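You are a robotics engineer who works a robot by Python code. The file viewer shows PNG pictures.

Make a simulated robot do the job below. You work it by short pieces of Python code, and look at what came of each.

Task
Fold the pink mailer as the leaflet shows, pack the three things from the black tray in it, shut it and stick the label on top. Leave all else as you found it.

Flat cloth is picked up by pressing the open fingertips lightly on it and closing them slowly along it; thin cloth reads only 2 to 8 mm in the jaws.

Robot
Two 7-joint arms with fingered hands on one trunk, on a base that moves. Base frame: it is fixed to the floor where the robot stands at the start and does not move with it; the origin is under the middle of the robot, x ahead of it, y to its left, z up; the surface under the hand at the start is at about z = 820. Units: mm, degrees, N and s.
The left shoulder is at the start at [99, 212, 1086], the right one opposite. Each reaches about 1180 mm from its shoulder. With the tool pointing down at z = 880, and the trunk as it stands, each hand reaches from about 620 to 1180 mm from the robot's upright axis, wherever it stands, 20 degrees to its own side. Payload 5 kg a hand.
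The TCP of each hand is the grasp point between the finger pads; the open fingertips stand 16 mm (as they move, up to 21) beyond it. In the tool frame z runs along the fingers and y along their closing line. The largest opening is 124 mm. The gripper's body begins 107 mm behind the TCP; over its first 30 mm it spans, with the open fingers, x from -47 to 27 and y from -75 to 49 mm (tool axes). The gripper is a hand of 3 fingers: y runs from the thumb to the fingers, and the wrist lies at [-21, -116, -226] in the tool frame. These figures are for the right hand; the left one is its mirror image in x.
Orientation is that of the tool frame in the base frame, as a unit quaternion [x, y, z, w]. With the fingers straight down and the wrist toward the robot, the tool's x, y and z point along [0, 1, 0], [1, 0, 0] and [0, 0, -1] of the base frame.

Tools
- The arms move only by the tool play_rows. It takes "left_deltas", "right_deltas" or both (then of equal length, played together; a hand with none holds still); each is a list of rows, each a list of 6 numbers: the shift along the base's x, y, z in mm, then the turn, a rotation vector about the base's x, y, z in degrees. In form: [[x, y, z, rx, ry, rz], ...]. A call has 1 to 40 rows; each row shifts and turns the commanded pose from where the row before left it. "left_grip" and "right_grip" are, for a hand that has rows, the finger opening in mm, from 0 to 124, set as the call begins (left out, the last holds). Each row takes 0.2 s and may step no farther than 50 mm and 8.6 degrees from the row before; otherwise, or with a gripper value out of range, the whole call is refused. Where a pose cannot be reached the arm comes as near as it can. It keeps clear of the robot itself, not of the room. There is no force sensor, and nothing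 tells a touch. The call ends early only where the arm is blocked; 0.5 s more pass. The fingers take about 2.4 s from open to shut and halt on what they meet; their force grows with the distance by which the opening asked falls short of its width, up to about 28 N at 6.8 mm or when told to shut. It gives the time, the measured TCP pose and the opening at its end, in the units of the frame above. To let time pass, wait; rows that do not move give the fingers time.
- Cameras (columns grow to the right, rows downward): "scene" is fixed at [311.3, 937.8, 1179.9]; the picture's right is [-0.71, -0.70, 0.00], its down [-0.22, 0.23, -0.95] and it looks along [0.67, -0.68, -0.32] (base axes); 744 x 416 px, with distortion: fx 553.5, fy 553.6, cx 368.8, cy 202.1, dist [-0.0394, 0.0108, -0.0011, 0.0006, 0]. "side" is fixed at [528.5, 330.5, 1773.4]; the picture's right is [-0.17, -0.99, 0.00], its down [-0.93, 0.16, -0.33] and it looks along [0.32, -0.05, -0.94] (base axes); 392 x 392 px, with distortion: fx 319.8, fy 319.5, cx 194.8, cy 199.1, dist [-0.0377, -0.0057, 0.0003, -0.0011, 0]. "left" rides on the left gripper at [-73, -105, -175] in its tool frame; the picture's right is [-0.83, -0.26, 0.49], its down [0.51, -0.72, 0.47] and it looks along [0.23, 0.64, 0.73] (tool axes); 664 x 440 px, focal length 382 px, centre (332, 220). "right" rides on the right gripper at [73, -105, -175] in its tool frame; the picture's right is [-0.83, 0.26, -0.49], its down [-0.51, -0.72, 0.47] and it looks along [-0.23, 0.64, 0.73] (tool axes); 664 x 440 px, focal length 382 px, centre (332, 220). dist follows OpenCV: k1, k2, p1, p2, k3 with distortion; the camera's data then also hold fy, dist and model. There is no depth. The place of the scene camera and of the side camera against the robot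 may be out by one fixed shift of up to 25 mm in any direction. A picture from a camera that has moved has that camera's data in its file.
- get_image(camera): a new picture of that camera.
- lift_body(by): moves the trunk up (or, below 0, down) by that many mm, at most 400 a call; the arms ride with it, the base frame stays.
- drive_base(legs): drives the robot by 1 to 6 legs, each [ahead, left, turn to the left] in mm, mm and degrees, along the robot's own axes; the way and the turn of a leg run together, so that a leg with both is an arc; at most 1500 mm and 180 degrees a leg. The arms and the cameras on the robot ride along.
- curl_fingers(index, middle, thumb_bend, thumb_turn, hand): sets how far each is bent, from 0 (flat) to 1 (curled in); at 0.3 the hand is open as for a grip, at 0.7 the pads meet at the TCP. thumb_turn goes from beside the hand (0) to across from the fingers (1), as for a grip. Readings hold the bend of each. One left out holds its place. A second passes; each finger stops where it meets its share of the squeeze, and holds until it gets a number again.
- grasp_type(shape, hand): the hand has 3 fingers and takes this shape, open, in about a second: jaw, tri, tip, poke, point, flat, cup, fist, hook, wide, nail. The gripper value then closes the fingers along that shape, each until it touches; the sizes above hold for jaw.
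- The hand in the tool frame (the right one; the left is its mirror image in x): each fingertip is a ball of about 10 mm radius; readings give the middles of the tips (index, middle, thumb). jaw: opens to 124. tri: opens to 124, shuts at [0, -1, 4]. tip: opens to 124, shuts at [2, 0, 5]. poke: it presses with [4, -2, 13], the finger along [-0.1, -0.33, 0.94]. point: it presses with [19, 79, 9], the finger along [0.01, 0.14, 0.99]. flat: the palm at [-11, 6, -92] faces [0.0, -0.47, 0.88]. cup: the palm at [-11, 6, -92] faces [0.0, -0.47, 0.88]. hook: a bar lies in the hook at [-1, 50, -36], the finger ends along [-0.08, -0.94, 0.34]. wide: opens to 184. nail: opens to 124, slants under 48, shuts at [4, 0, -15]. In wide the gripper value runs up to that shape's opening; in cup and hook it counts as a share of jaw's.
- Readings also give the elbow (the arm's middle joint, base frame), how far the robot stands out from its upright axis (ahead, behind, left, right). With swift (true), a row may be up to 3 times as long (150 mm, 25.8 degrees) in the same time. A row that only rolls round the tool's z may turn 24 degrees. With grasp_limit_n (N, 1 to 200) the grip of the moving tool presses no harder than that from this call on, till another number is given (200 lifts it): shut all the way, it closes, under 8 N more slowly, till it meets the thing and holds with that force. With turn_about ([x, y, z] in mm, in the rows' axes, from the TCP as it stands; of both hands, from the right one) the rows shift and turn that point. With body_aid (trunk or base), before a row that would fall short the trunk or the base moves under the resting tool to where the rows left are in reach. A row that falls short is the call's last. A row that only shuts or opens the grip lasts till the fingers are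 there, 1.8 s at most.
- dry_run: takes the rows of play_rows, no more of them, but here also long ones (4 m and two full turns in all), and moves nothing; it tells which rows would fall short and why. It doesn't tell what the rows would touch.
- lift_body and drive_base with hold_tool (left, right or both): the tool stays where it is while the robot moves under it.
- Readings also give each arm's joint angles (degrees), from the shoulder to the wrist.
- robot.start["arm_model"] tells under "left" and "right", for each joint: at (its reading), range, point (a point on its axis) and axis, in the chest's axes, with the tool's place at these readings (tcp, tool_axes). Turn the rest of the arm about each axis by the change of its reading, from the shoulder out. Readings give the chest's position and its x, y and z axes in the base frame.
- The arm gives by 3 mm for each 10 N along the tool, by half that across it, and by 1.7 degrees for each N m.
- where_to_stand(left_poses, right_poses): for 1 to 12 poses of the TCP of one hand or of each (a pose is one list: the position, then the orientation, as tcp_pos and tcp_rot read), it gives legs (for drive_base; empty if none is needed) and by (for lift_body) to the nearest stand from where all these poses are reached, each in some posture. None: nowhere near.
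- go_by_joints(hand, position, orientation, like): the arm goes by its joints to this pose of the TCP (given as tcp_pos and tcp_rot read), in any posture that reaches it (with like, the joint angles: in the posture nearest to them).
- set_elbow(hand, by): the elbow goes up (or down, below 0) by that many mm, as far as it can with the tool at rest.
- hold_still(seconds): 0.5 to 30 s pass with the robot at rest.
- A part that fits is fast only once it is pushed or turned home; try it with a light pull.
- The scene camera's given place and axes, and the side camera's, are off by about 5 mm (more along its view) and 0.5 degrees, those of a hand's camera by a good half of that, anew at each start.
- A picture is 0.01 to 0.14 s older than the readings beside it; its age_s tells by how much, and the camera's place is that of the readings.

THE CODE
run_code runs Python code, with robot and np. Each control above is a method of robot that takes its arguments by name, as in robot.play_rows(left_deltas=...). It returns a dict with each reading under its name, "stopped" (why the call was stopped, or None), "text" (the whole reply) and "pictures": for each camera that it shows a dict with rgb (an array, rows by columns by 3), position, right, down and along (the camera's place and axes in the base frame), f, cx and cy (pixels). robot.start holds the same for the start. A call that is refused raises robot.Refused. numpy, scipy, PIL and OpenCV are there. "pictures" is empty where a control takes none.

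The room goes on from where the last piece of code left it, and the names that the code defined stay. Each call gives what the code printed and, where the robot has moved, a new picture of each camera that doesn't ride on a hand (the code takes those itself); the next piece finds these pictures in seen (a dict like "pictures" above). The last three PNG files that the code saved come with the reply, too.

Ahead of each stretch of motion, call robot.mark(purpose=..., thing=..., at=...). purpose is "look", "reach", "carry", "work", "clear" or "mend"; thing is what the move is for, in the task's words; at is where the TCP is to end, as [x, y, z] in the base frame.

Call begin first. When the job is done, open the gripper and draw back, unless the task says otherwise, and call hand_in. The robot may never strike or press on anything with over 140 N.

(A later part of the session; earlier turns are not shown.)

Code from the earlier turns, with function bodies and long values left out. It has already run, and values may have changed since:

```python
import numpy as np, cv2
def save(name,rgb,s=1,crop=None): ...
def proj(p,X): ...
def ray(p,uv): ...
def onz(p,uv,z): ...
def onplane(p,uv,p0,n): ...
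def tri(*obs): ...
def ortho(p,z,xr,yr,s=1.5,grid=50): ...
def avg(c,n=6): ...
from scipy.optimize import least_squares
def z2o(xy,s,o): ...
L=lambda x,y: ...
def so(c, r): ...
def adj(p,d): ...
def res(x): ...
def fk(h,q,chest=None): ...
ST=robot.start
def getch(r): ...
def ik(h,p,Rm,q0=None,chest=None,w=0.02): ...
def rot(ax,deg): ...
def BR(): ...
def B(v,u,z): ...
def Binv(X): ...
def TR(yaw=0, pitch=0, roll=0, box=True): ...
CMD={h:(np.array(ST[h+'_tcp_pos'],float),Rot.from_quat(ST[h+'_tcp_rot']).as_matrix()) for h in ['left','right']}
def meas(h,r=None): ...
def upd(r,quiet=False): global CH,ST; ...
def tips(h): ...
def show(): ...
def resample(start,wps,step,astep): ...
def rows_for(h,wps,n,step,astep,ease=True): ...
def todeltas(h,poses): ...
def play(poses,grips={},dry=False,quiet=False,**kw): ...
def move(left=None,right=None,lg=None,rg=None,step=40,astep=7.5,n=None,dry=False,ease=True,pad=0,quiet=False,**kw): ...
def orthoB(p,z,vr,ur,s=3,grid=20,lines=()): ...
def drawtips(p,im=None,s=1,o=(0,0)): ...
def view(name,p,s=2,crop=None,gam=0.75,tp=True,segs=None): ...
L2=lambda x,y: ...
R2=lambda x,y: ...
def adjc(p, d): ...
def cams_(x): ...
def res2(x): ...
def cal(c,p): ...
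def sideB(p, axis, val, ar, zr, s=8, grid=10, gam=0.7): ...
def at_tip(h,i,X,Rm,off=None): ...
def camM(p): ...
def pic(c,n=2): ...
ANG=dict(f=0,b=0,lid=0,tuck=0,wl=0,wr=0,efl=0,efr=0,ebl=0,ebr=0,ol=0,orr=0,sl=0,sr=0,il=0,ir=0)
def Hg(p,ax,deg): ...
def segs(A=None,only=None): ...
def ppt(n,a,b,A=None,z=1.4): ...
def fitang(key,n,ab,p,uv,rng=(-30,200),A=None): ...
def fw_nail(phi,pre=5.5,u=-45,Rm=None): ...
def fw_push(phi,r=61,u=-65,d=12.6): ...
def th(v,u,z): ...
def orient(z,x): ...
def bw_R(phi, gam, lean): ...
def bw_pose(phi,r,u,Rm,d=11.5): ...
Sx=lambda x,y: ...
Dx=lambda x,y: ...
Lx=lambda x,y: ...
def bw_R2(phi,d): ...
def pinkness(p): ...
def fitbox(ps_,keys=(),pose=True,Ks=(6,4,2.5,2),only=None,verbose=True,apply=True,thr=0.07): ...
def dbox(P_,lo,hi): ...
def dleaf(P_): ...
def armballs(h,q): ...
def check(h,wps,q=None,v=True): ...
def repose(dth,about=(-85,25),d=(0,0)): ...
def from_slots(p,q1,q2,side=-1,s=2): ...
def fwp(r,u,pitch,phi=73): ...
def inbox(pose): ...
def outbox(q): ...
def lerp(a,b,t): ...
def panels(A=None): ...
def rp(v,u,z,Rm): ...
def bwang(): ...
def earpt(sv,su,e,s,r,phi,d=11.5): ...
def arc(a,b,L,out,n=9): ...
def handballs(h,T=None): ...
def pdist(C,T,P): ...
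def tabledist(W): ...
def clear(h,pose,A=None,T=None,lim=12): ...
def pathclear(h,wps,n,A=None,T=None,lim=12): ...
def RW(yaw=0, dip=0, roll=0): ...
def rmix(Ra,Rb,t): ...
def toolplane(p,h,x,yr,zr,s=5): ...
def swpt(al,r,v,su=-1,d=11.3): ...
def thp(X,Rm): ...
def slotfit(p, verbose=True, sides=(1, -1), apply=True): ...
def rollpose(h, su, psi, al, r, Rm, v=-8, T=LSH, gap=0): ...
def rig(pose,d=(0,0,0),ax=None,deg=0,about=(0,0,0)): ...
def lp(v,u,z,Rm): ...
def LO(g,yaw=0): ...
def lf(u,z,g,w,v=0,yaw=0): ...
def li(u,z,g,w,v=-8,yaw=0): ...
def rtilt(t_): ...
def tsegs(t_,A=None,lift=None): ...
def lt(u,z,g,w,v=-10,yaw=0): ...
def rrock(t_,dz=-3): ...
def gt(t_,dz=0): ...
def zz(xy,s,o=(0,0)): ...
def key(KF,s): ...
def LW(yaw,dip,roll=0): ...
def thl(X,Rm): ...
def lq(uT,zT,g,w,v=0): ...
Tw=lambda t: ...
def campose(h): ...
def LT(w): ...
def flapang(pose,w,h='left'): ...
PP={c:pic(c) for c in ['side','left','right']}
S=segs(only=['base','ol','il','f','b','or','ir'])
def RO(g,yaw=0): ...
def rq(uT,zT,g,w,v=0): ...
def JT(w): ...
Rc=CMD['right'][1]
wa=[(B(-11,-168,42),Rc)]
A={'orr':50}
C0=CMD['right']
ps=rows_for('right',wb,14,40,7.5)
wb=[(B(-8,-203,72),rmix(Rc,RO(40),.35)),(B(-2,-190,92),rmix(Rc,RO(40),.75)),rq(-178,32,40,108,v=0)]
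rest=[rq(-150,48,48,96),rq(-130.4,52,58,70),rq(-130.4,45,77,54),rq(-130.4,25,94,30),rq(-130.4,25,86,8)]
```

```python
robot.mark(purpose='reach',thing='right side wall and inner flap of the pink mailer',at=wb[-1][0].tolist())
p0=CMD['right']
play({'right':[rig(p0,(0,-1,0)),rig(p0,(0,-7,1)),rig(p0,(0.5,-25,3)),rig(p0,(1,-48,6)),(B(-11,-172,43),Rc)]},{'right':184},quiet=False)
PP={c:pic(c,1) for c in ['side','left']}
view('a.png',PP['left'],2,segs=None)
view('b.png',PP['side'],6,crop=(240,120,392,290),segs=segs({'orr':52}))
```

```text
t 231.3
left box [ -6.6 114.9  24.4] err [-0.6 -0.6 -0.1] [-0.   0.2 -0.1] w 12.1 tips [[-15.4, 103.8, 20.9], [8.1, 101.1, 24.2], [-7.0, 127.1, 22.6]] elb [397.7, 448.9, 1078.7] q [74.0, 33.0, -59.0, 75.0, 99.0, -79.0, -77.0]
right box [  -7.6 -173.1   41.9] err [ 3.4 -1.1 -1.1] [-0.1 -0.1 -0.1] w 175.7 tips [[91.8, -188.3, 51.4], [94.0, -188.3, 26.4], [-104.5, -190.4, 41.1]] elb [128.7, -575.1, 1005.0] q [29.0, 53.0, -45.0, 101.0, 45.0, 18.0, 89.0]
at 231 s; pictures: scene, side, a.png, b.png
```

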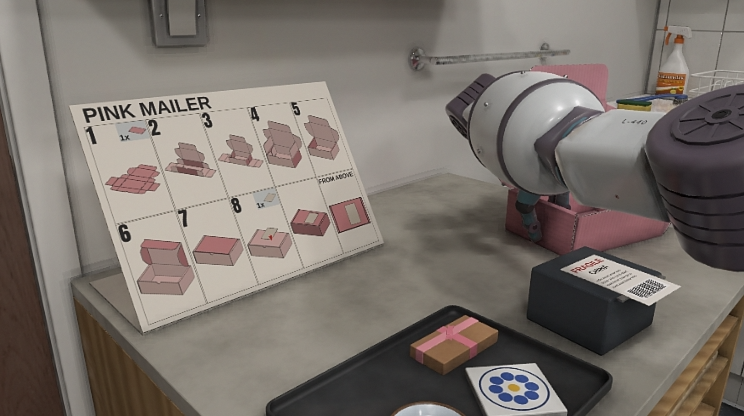

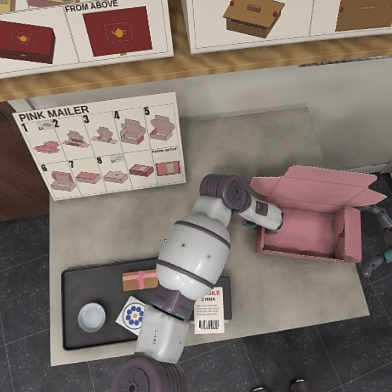

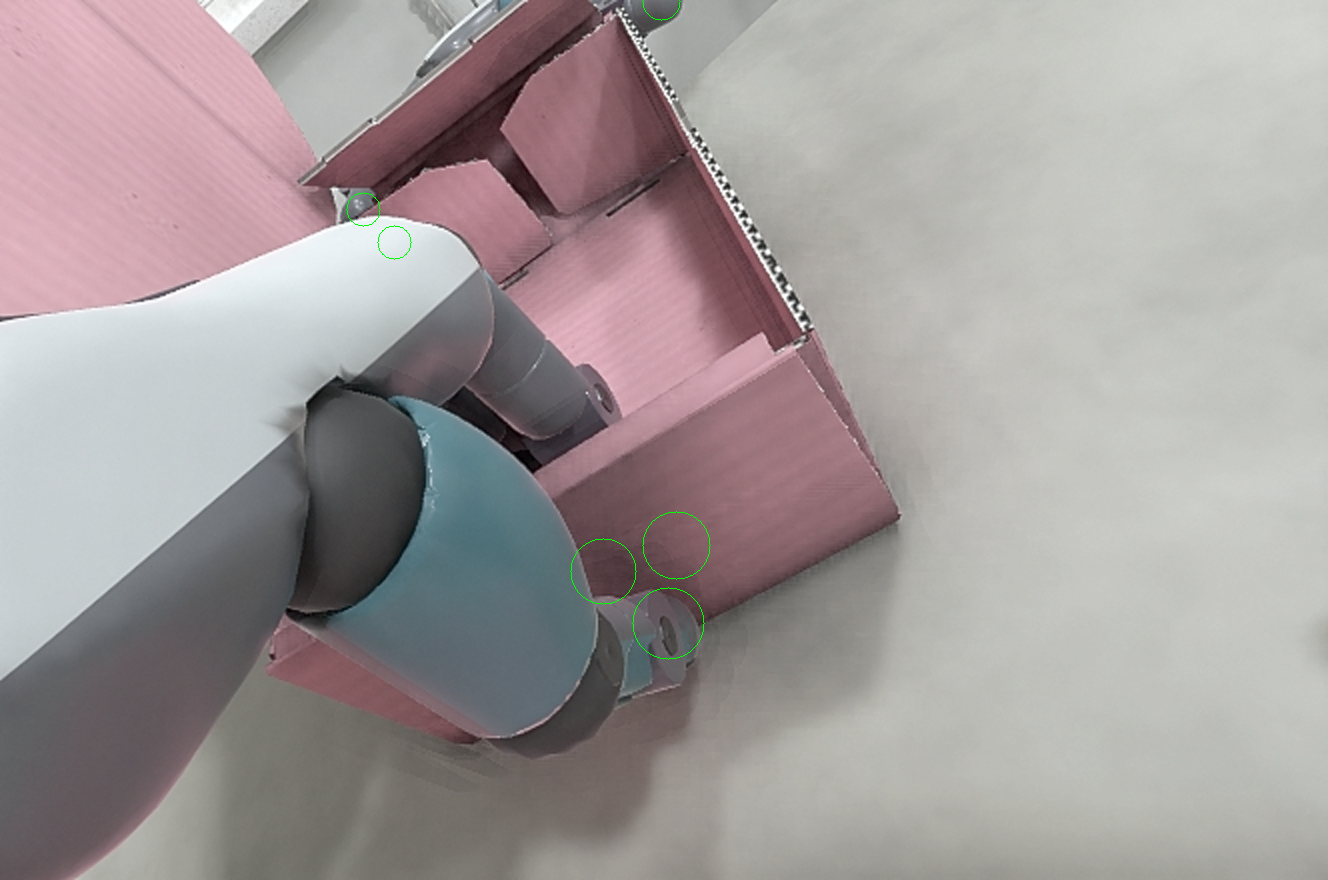

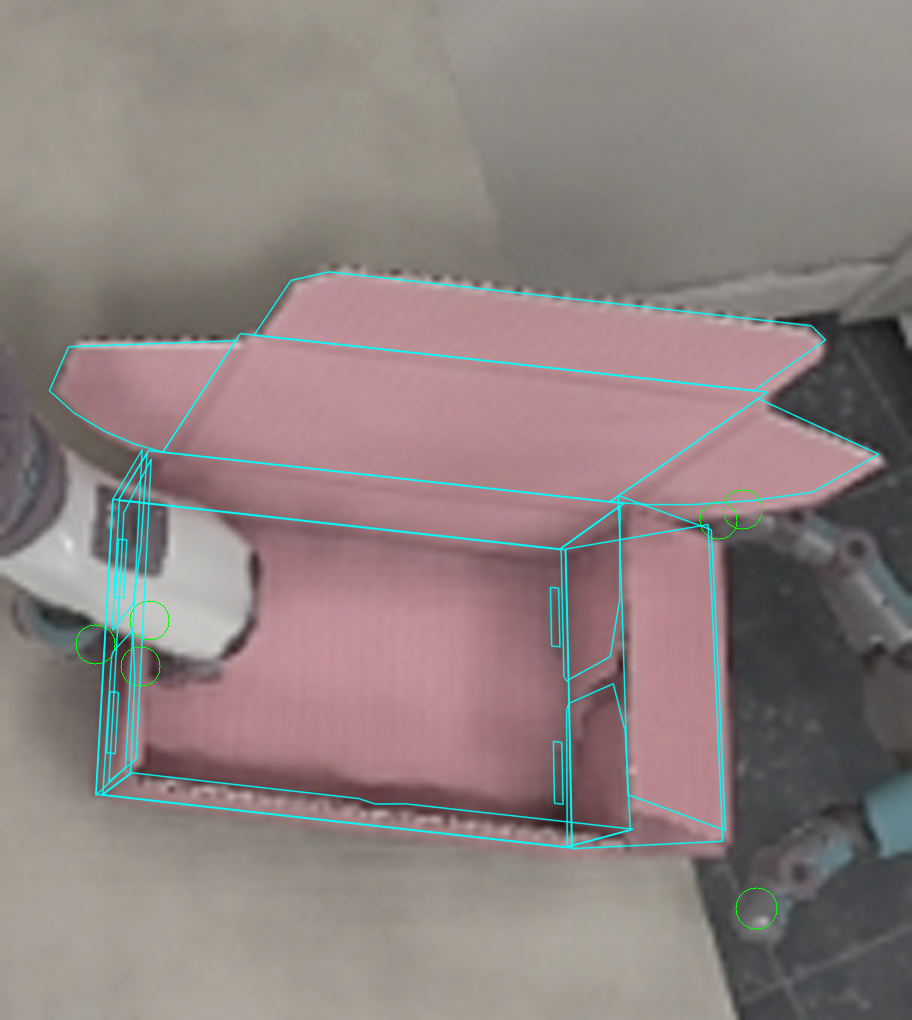

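```python
ANG.update(orr=50,efr=82,ebr=84)
ps=rows_for('right',wb,14,40,7.5)
for k,p_ in enumerate(ps):
    w=max(108,176-(k+1)*10.4); c=clear('right',rig(p_,(3,0,0)),None,JT(w),lim=12)
    if c: print(k,Binv(p_[0]).round(0),w,c)
```

```text
0 [ -11. -176.   47.] 165.6 {'or': ('ix8', 7), 'ir': ('ix8', 9)}
1 [ -10. -183.   53.] 155.2 {'or': ('md8', 7), 'ir': ('ix8', 11)}
2 [  -9. -190.   60.] 144.8 {'or': ('md8', 8), 'ir': ('md8', 7)}
7 [  -4. -195.   84.] 108 {'wr': ('md7', 9)}
8 [  -3. -193.   88.] 108 {'wr': ('md6', 7)}
9 [  -2. -190.   92.] 108 {'wr': ('md6', 11)}
at 231 s; pictures: none, as the robot has not moved
```

```python
wb=[(B(-16,-208,66),rmix(Rc,RO(40),.28)),(B(-18,-196,90),rmix(Rc,RO(40),.75)),rq(-178,32,40,108,v=-6)]
ps=rows_for('right',wb,14,40,7.5)
for k,p_ in enumerate(ps):
    w=max(108,176-(k+1)*10.4); c=clear('right',rig(p_,(3,0,0)),None,JT(w),lim=12)
    if c: print(k,Binv(p_[0]).round(0),w,c)
move(right=wb,n=15,rg=108)
PP={c:pic(c) for c in ['side','left','right']}
S=segs()
view('a.png',PP['left'],2,segs=segs(only=['base','or','ir','efr','ebr','slot-1-1','slot-11']))
view('c.png',PP['right'],2,segs=S)
```

```text
0 [ -12. -178.   47.] 165.6 {'or': ('ix8', 8), 'ir': ('ix8', 10)}
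1 [ -13. -188.   53.] 155.2 {'or': ('md8', 11)}
t 234.8
left box [ -6.6 114.9  24.3] err [-0.6 -0.6 -0.2] [ 0.1  0.1 -0.2] w 12.2 tips [[-13.7, 104.2, 21.3], [8.6, 102.8, 23.4], [-5.9, 126.2, 21.8]] elb [397.7, 448.9, 1078.7] q [74.0, 33.0, -59.0, 75.0, 99.0, -79.0, -77.0]
right box [  -2.9 -141.6   83.3] err [ 3.1 -1.6 -0.3] [ 0.1 -0.1 -0.1] w 109.6 tips [[-10.8, -98.2, 128.4], [12.1, -97.3, 129.6], [-2.9, -180.4, 30.9]] elb [242.6, -595.6, 1088.4] q [58.0, 57.0, -63.0, 95.0, -14.0, 39.0, 69.0]
at 235 s; pictures: scene, side, a.png, c.png
```

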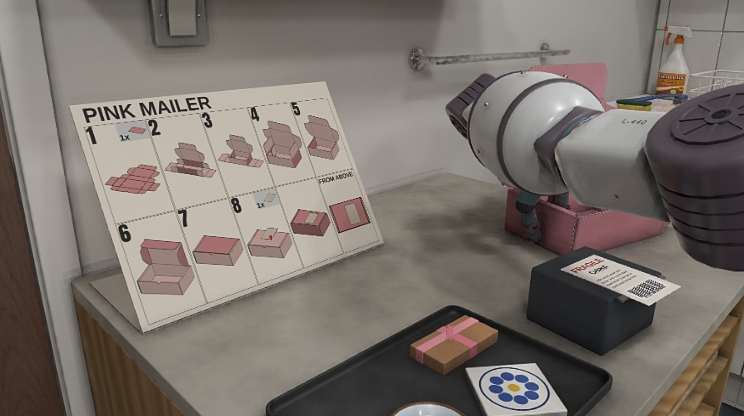

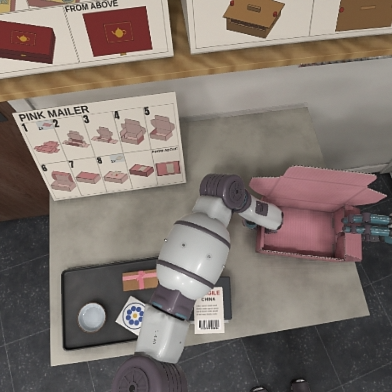

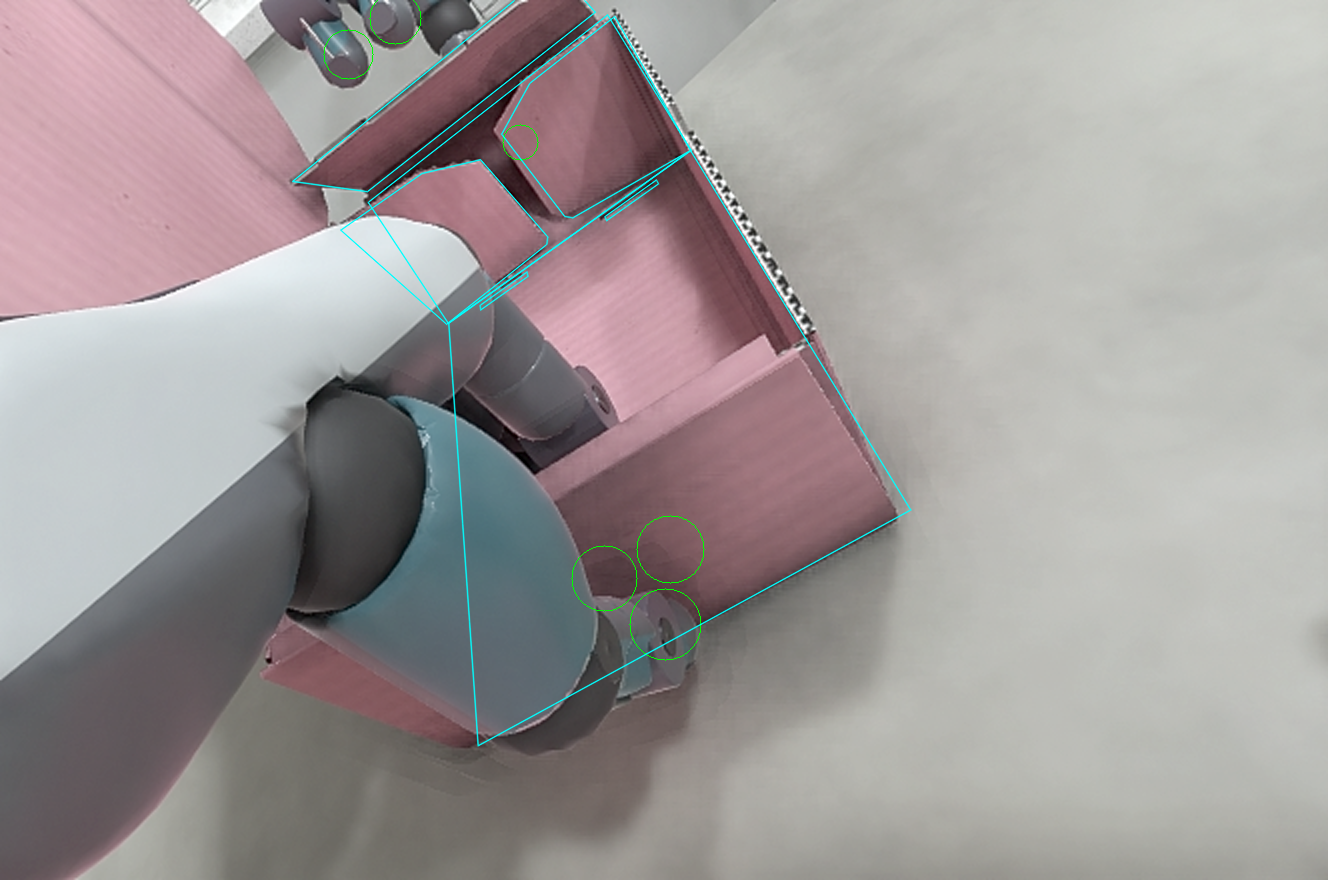

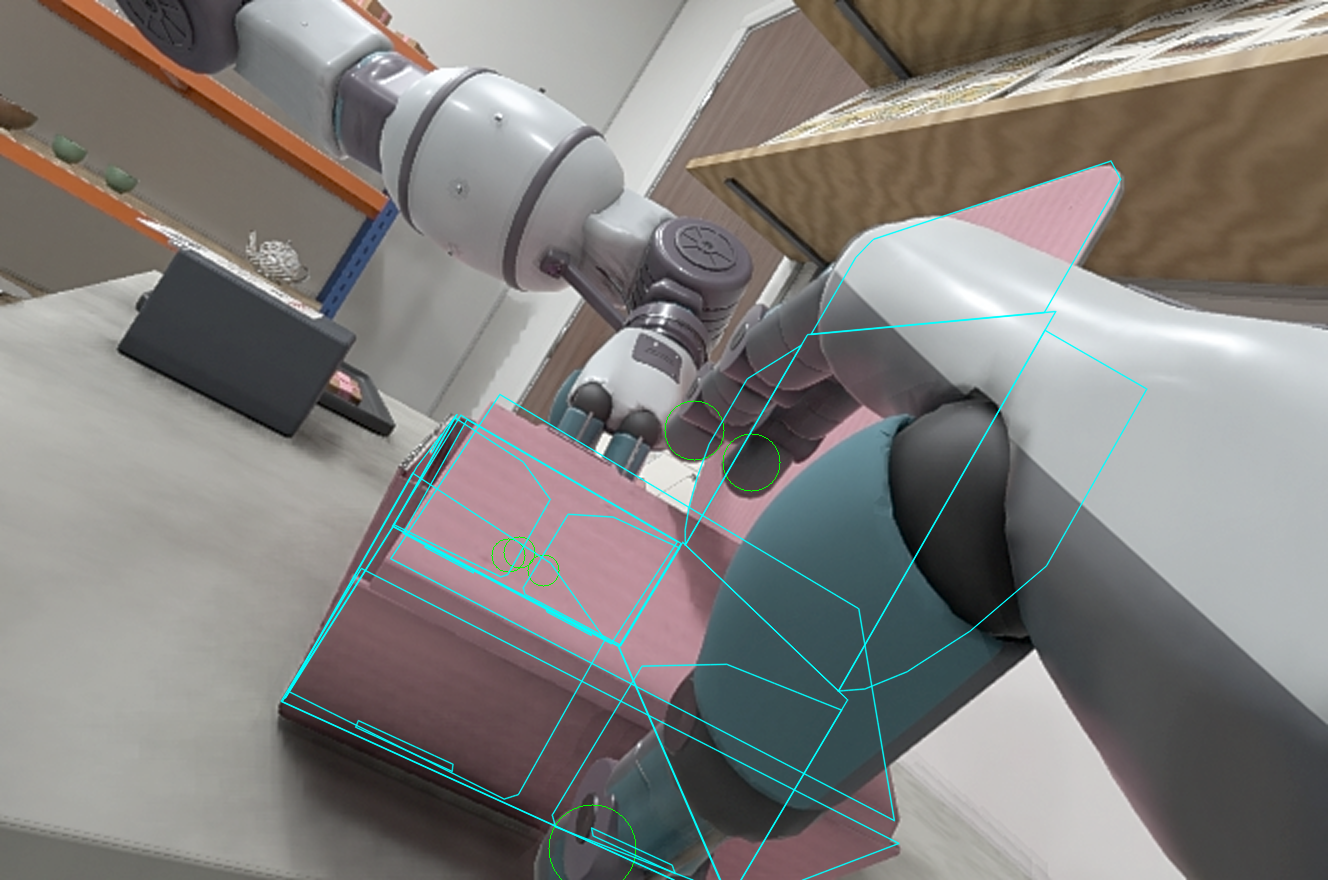

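```python
robot.mark(purpose='work',thing='right side wall and inner flap of the pink mailer',at=B(-6,-107,23).tolist())
V=-7
rows=[(-168,33,42,100),(-158,39,45,90),(-149,45,49,79),(-140,49,53,69),(-133,51,59,59),(-131,50,65,54),(-130.6,48,71,54),(-130.6,45,77,54)]
play({'right':[rq(a,b,c,d,v=V) for a,b,c,d in rows]},{'right':54},quiet=True)
play({'right':[rq(-130.6,39,82,44,v=V),rq(-130.6,33,87,34,v=V),rq(-130.6,27,91,30,v=V),(B(V,-106.5,23.5),RO(94))]},{'right':30})
print(ST['right_fingertips'],ST['right_bend'])
PP={c:pic(c) for c in ['side','left','right']}
ANG.update(orr=90,sr=80,ir=80,efr=90,ebr=90)
view('a.png',PP['left'],4,crop=(170,0,400,200),segs=segs(only=['base','or','ir','slot-1-1','slot-11']))
view('c.png',PP['right'],2,segs=segs(only=['base','or','ol','il','slot1-1','slot11']))
```

```text
t 238.4
left box [ -7.4 114.9  24. ] err [-1.4 -0.6 -0.5] [ 0.2  0.1 -0. ] w 12.1 tips [[-14.6, 104.8, 21.1], [8.3, 104.3, 24.1], [-7.4, 127.8, 21.1]] elb [400.3, 451.1, 1075.9] q [74.0, 33.0, -59.0, 75.0, 99.0, -79.0, -77.0]
right box [  -4.4 -106.    31. ] err [2.6 0.5 7.5] [ 0.2 -0.2 -0.5] w 38.0 tips [[-13.1, -85.5, 27.2], [11.7, -91.1, 28.7], [-5.5, -137.7, 32.3]] elb [448.3, -477.0, 1361.0] q [122.0, 37.0, -135.0, 100.0, -64.0, 20.0, 146.0]
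[[8.9, 20.6, 2.4], [-16.0, 15.2, 1.3], [0.8, -31.7, 0.8]] [0.65, 0.7, 0.54, 1.0]
at 238 s; pictures: scene, side, a.png, c.png
```

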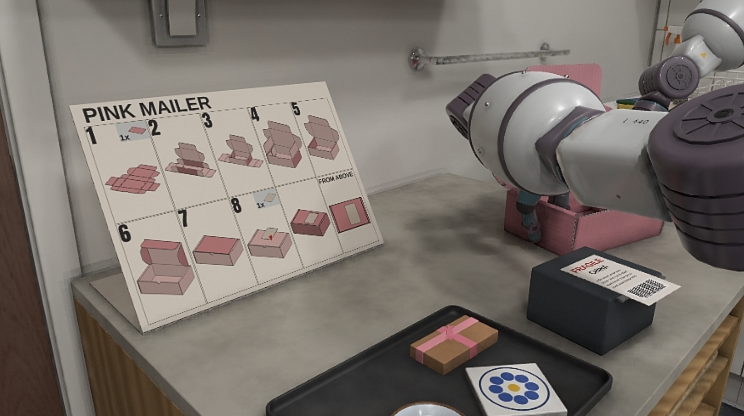

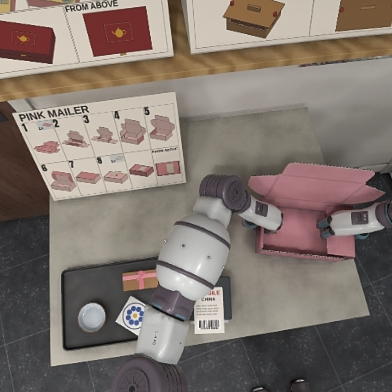

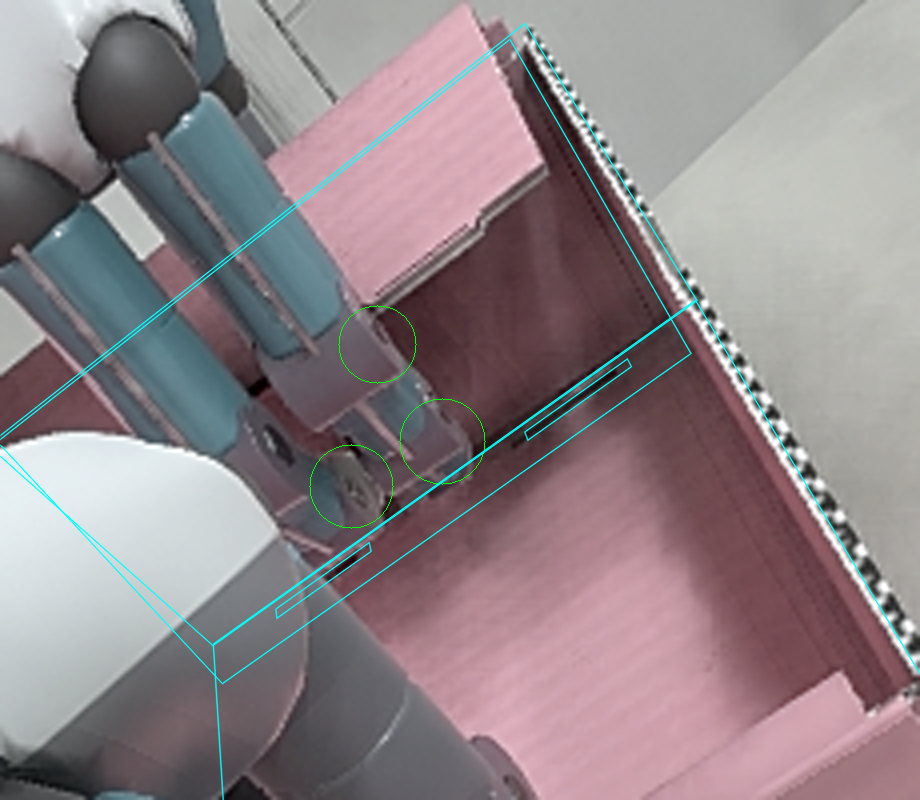

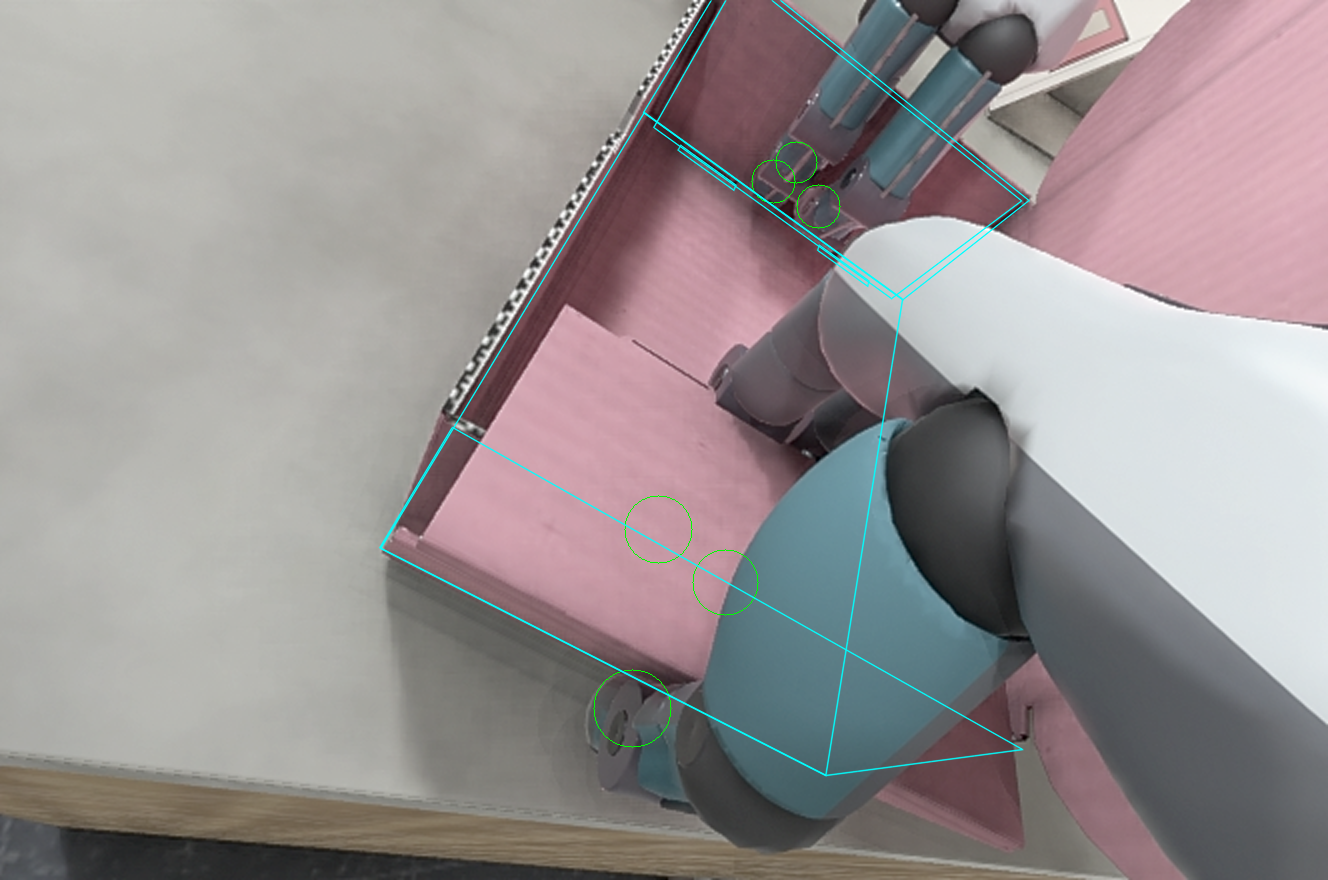

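```python
L_,R_p=PP['left'],PP['right']
for n,a,b in [('flap end',(545,168),(566,305)),('flap hinge',(467,3),(423,540)),('wall top',(497,20),(390,532)),('front top',(527,35),(445,410))]:
    X,e=tri((L_,zz(a,4,(170,0))),(R_p,zz(b,2))); print(n,Binv(X).round(1),np.round(e,1))
print('FR bottom',Binv(onz(R_p,zz((386,590),2),820.5)))
view('a.png',PP['left'],2,segs=None)
view('b.png',PP['side'],8,crop=(300,180,392,280),segs=None)
view('c.png',PP['right'],4,crop=(170,130,420,350),segs=None)
```

```text
flap end [-68.7 -68.6  69.7] [1.7 2.8]
flap hinge [ -71.1 -143.4   79.7] [1.5 3.8]
wall top [ -75.7 -142.4   73.4] [2.6 6.5]
front top [ -79.3 -115.5   75.8] [2.2 4.7]
FR bottom [ -71.   -128.26    0.5 ]
at 238 s; pictures: a.png, b.png, c.png
```

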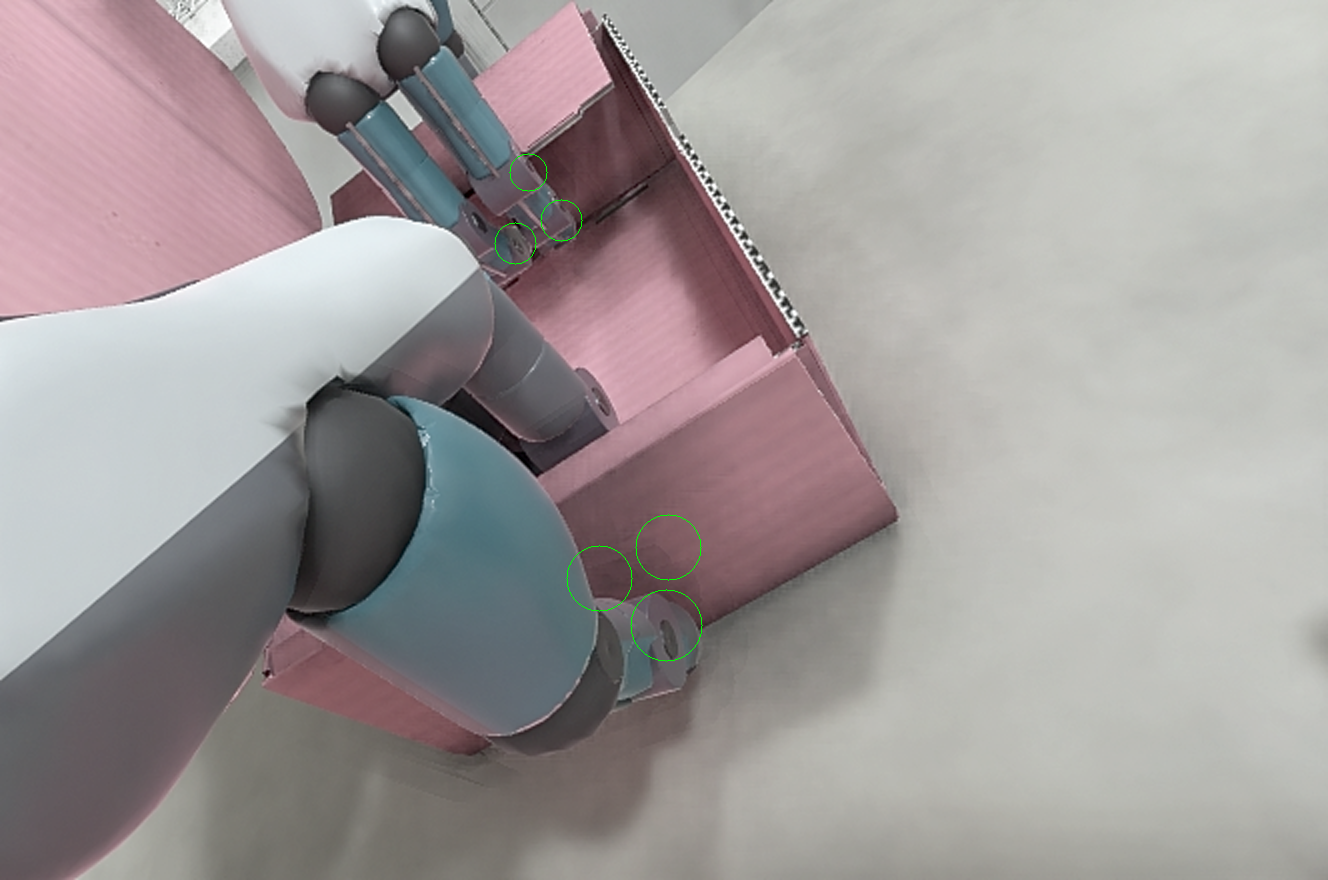

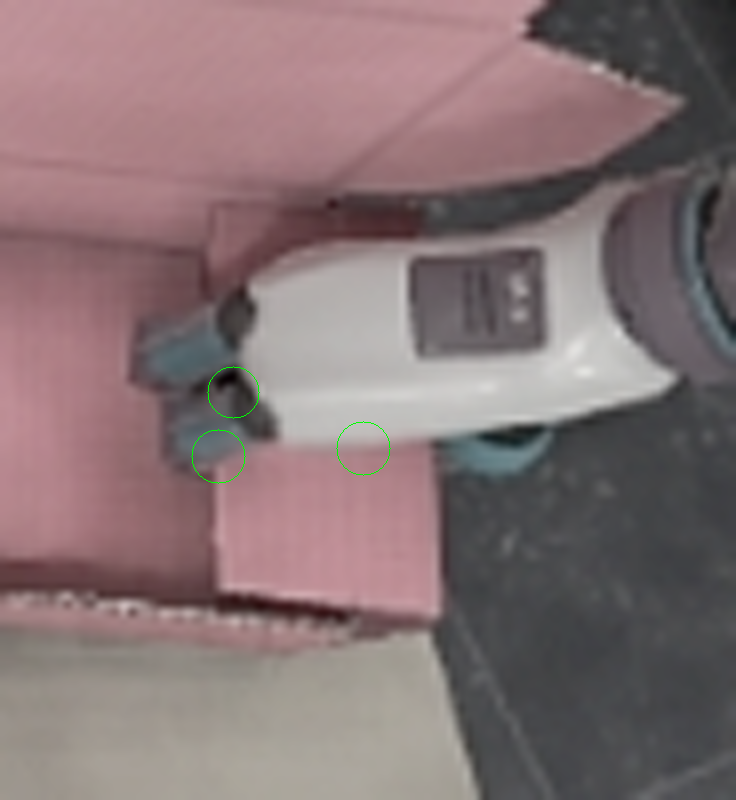

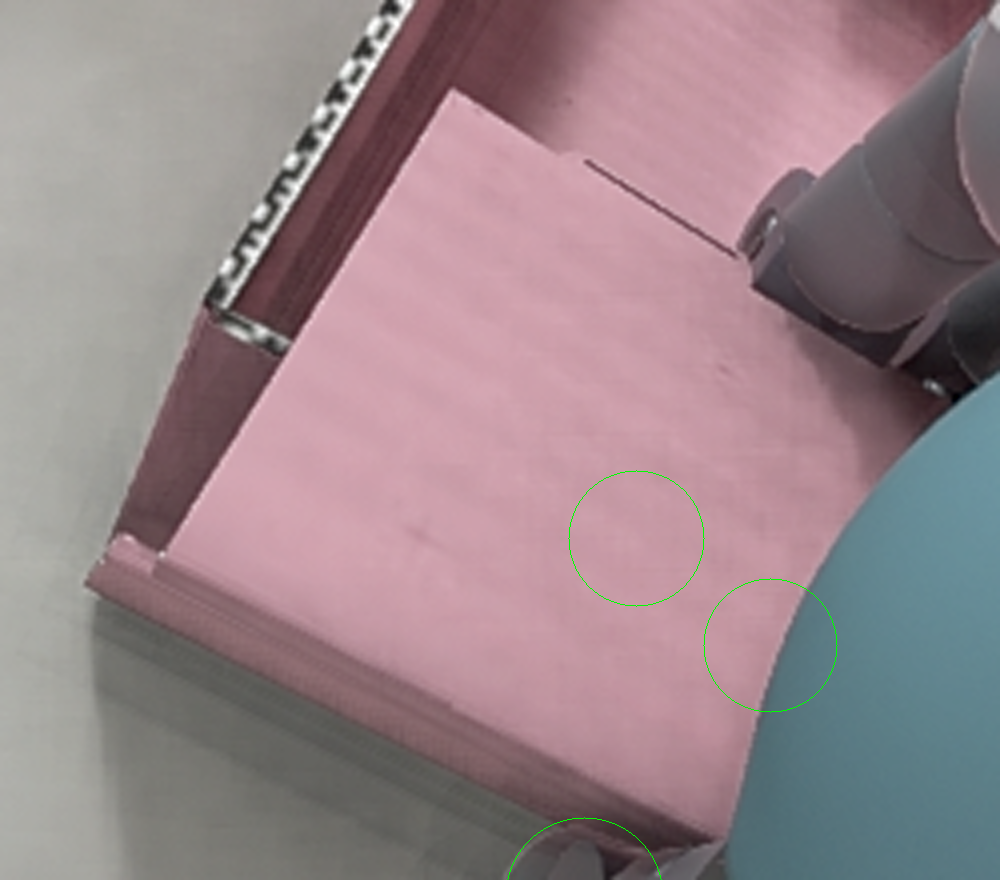

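```python
robot.mark(purpose='mend',thing='right side wall and inner flap of the pink mailer',at=rq(-128,55,56,96,v=V)[0].tolist())
rows=[(-137,33,92,46),(-136,37,88,56),(-135,41,84,66),(-134,44,80,76),(-133,47,75,86),(-131,50,69,96),(-129.5,53,62,96),(-128,55,56,96)]
play({'right':[rq(a,b,c,d,v=V) for a,b,c,d in rows]},{'right':96})
print(ST['right_fingertips'],ST['right_bend'])
PP={c:pic(c) for c in ['side','left','right']}
ANG.update(orr=91,sr=48,ir=48)
view('a.png',PP['left'],4,crop=(170,0,400,200),segs=segs(only=['base','or','ir','slot-1-1','slot-11']))
view('c.png',PP['right'],2,segs=segs(only=['base','or','ir']))
```

```text
t 240.5
left box [ -4.8 114.3  23.6] err [ 1.2 -1.2 -0.9] [-0.   0.1 -0. ] w 12.2 tips [[-12.0, 104.2, 20.7], [10.1, 104.6, 24.0], [-3.9, 128.1, 20.2]] elb [397.4, 450.0, 1080.0] q [74.0, 33.0, -59.0, 75.0, 99.0, -79.0, -77.0]
right box [ -5.6 -83.   90.7] err [ 1.4 -0.8 -0. ] [-0.3  0.2  0. ] w 102.2 tips [[-14.6, -32.4, 119.0], [10.0, -31.9, 118.8], [-5.7, -138.1, 49.2]] elb [312.2, -586.2, 1159.3] q [80.0, 55.0, -84.0, 100.0, -34.0, 26.0, 95.0]
[[9.0, 57.8, 4.5], [-15.6, 58.1, 5.0], [0.0, -68.9, 3.9]] [0.39, 0.39, 0.35, 0.98]
at 241 s; pictures: scene, side, a.png, c.png
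```

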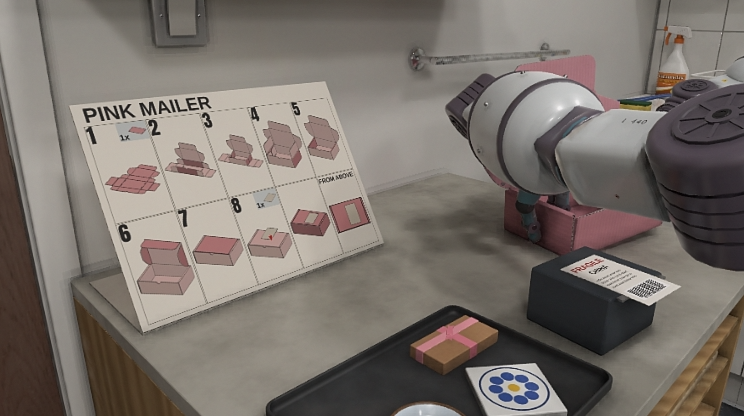

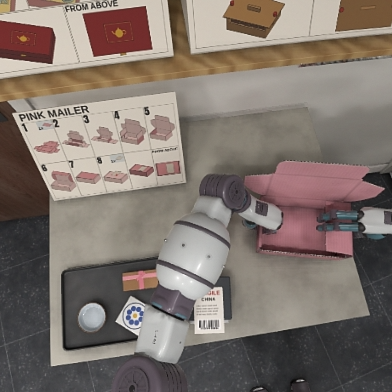

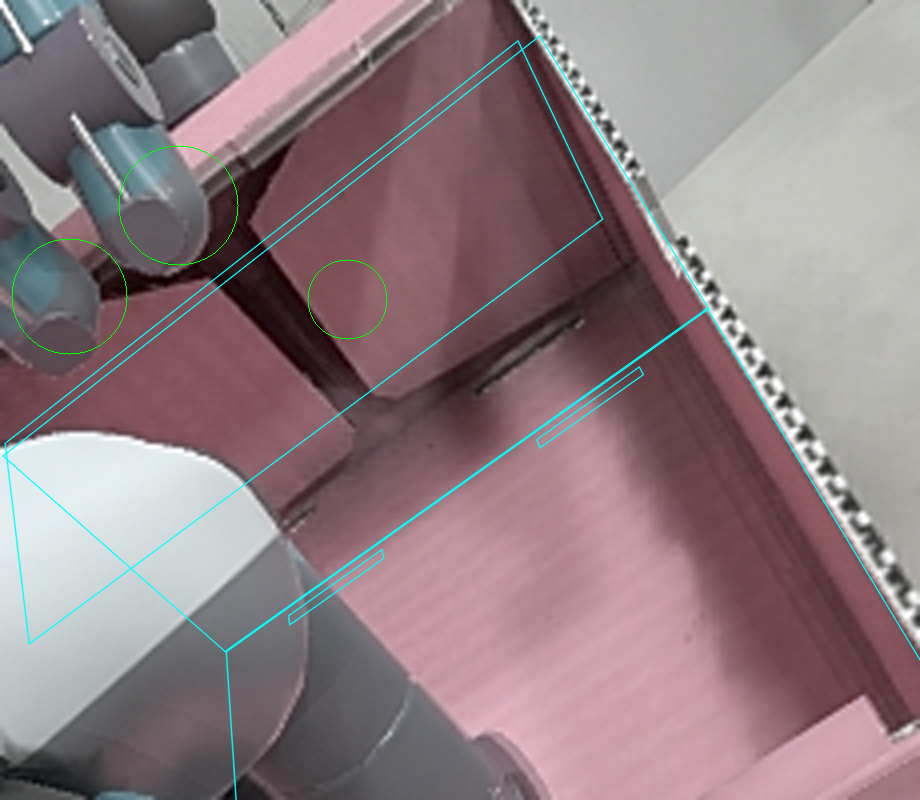

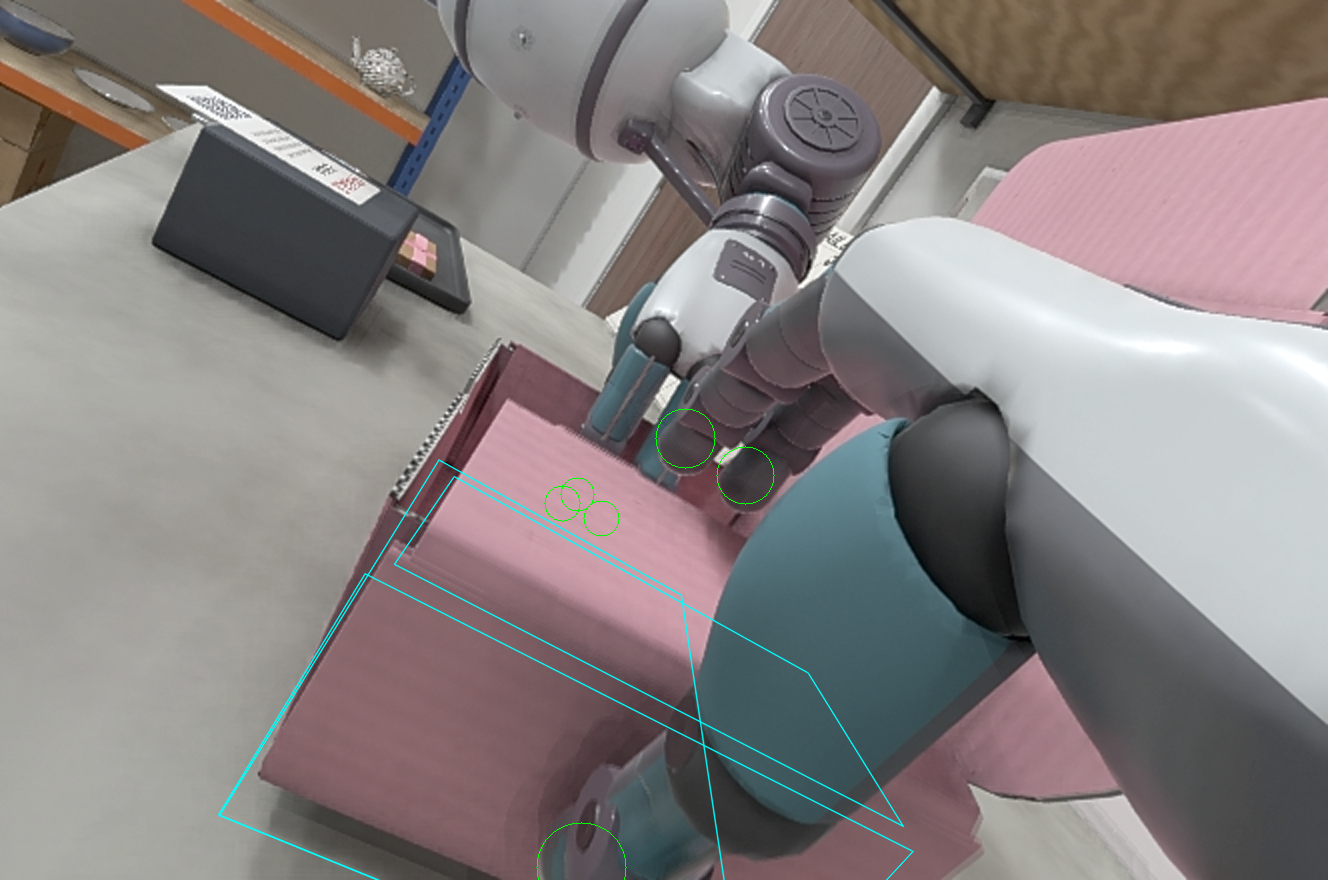

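```python
PP={c:pic(c) for c in ['scene','side','left','right']}
view('a.png',PP['left'],2,segs=None)
view('b.png',PP['scene'],5,crop=(480,130,700,270),segs=segs(only=['base','f']))
view('c.png',PP['right'],2,segs=None)
```

```text
at 241 s; pictures: a.png, b.png, c.png
```

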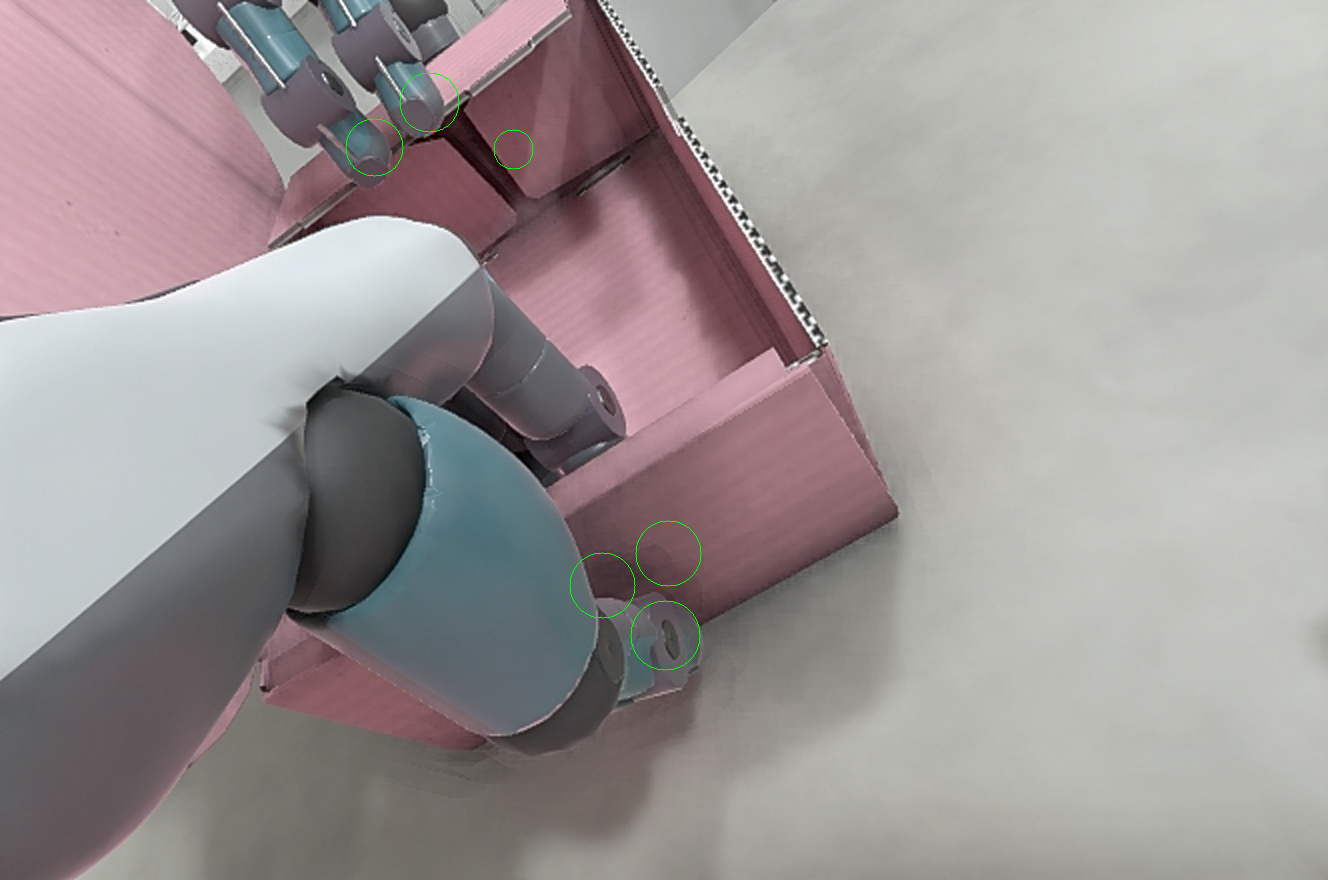

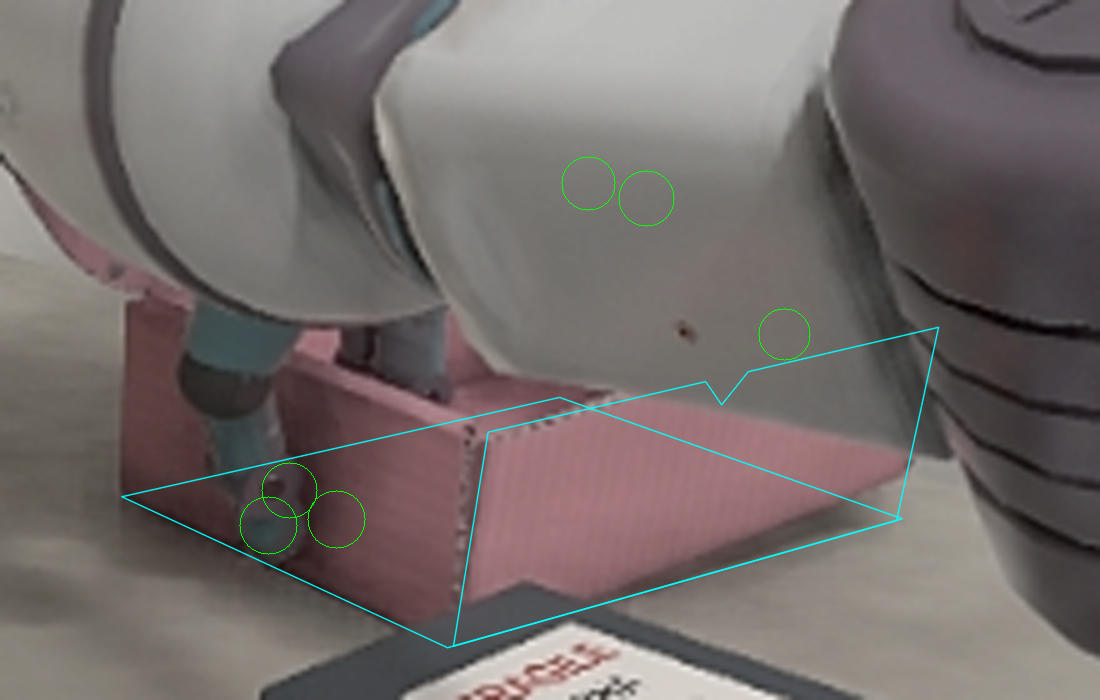

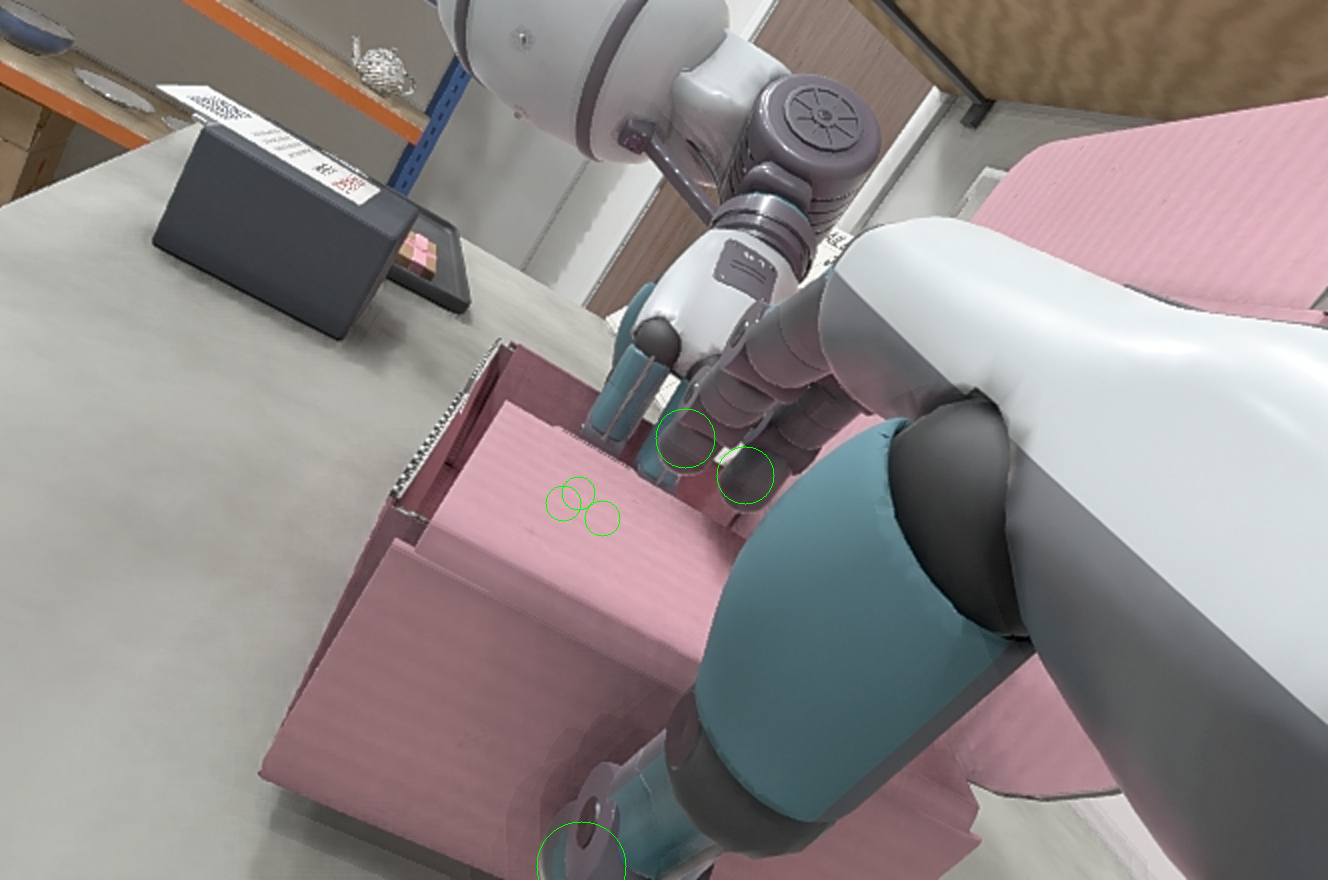

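```python
L_,R_p=PP['left'],PP['right']
obs=[(R_p,(260,773),'or',(-78.3,-119.5)),(R_p,(394,541),'or',(-78.3,-194.7)),(R_p,(392,497),'f',(-153.2,-116)),(R_p,(499,340),'f',(-153.2,116)),(R_p,(505,401),'ir',(-71,-274.6)),(R_p,(415,552),'ir',(-74,-199.7)),
     (L_,(898,514),'base',(-78,119.5)),(L_,(828,345),'f',(-153.2,116)),(L_,(568,12),'ir',(-71,-274.6)),(L_,(272,247),'ir',(71,-274.6)),(L_,(628,157),'base',(-56.5,-112.6)),(L_,(579,193),'base',(-25,-112.6))]
def mdl(x,n,ab):
    A={'orr':x[4],'sr':x[5]/2,'ir':x[5]/2,'f':x[6]}; X=ppt(n,*ab,A,z=0.6 if n!='base' else 1.0)
    X=rot([0,0,1],x[3])@(rot([1,0,0],-x[0])@(X-[0,119,0]))+[x[1],119+x[2],x[7]]; return B(*X)
f=lambda x:np.concatenate([proj(p,mdl(x,n,ab))-zz(uv,2) for p,uv,n,ab in obs]+[[x[7]*1.0]])
s=least_squares(f,[5,0,0,0,80,96,86,0]); print(s.x.round(1),s.fun.round(1))
for h in ('left','right'):
    p_,R_=campose(h); print(h,Binv(p_),Binv(meas(h)[0]))
view('a.png',R_p,5,crop=(230,330,380,440),tp=True)
```

```text
[ 4.6  2.6 -3.  -0.  75.9 93.3 85.3 -1. ] [-2.1  0.4 -1.6  7.   0.  -2.   1.2  0.2  3.3  1.1  6.1 -6.7  0.5 -1.  -0.4 -0.1  1.  -0.8  3.6 -2.4  4.3  1.   2.6  1.9 -1. ]
left [ -5.6  115.06  25.16] [ -4.83 114.32  23.6 ]
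right [ -4.94 -83.17  90.15] [ -5.62 -82.99  90.7 ]
at 241 s; pictures: a.png
```

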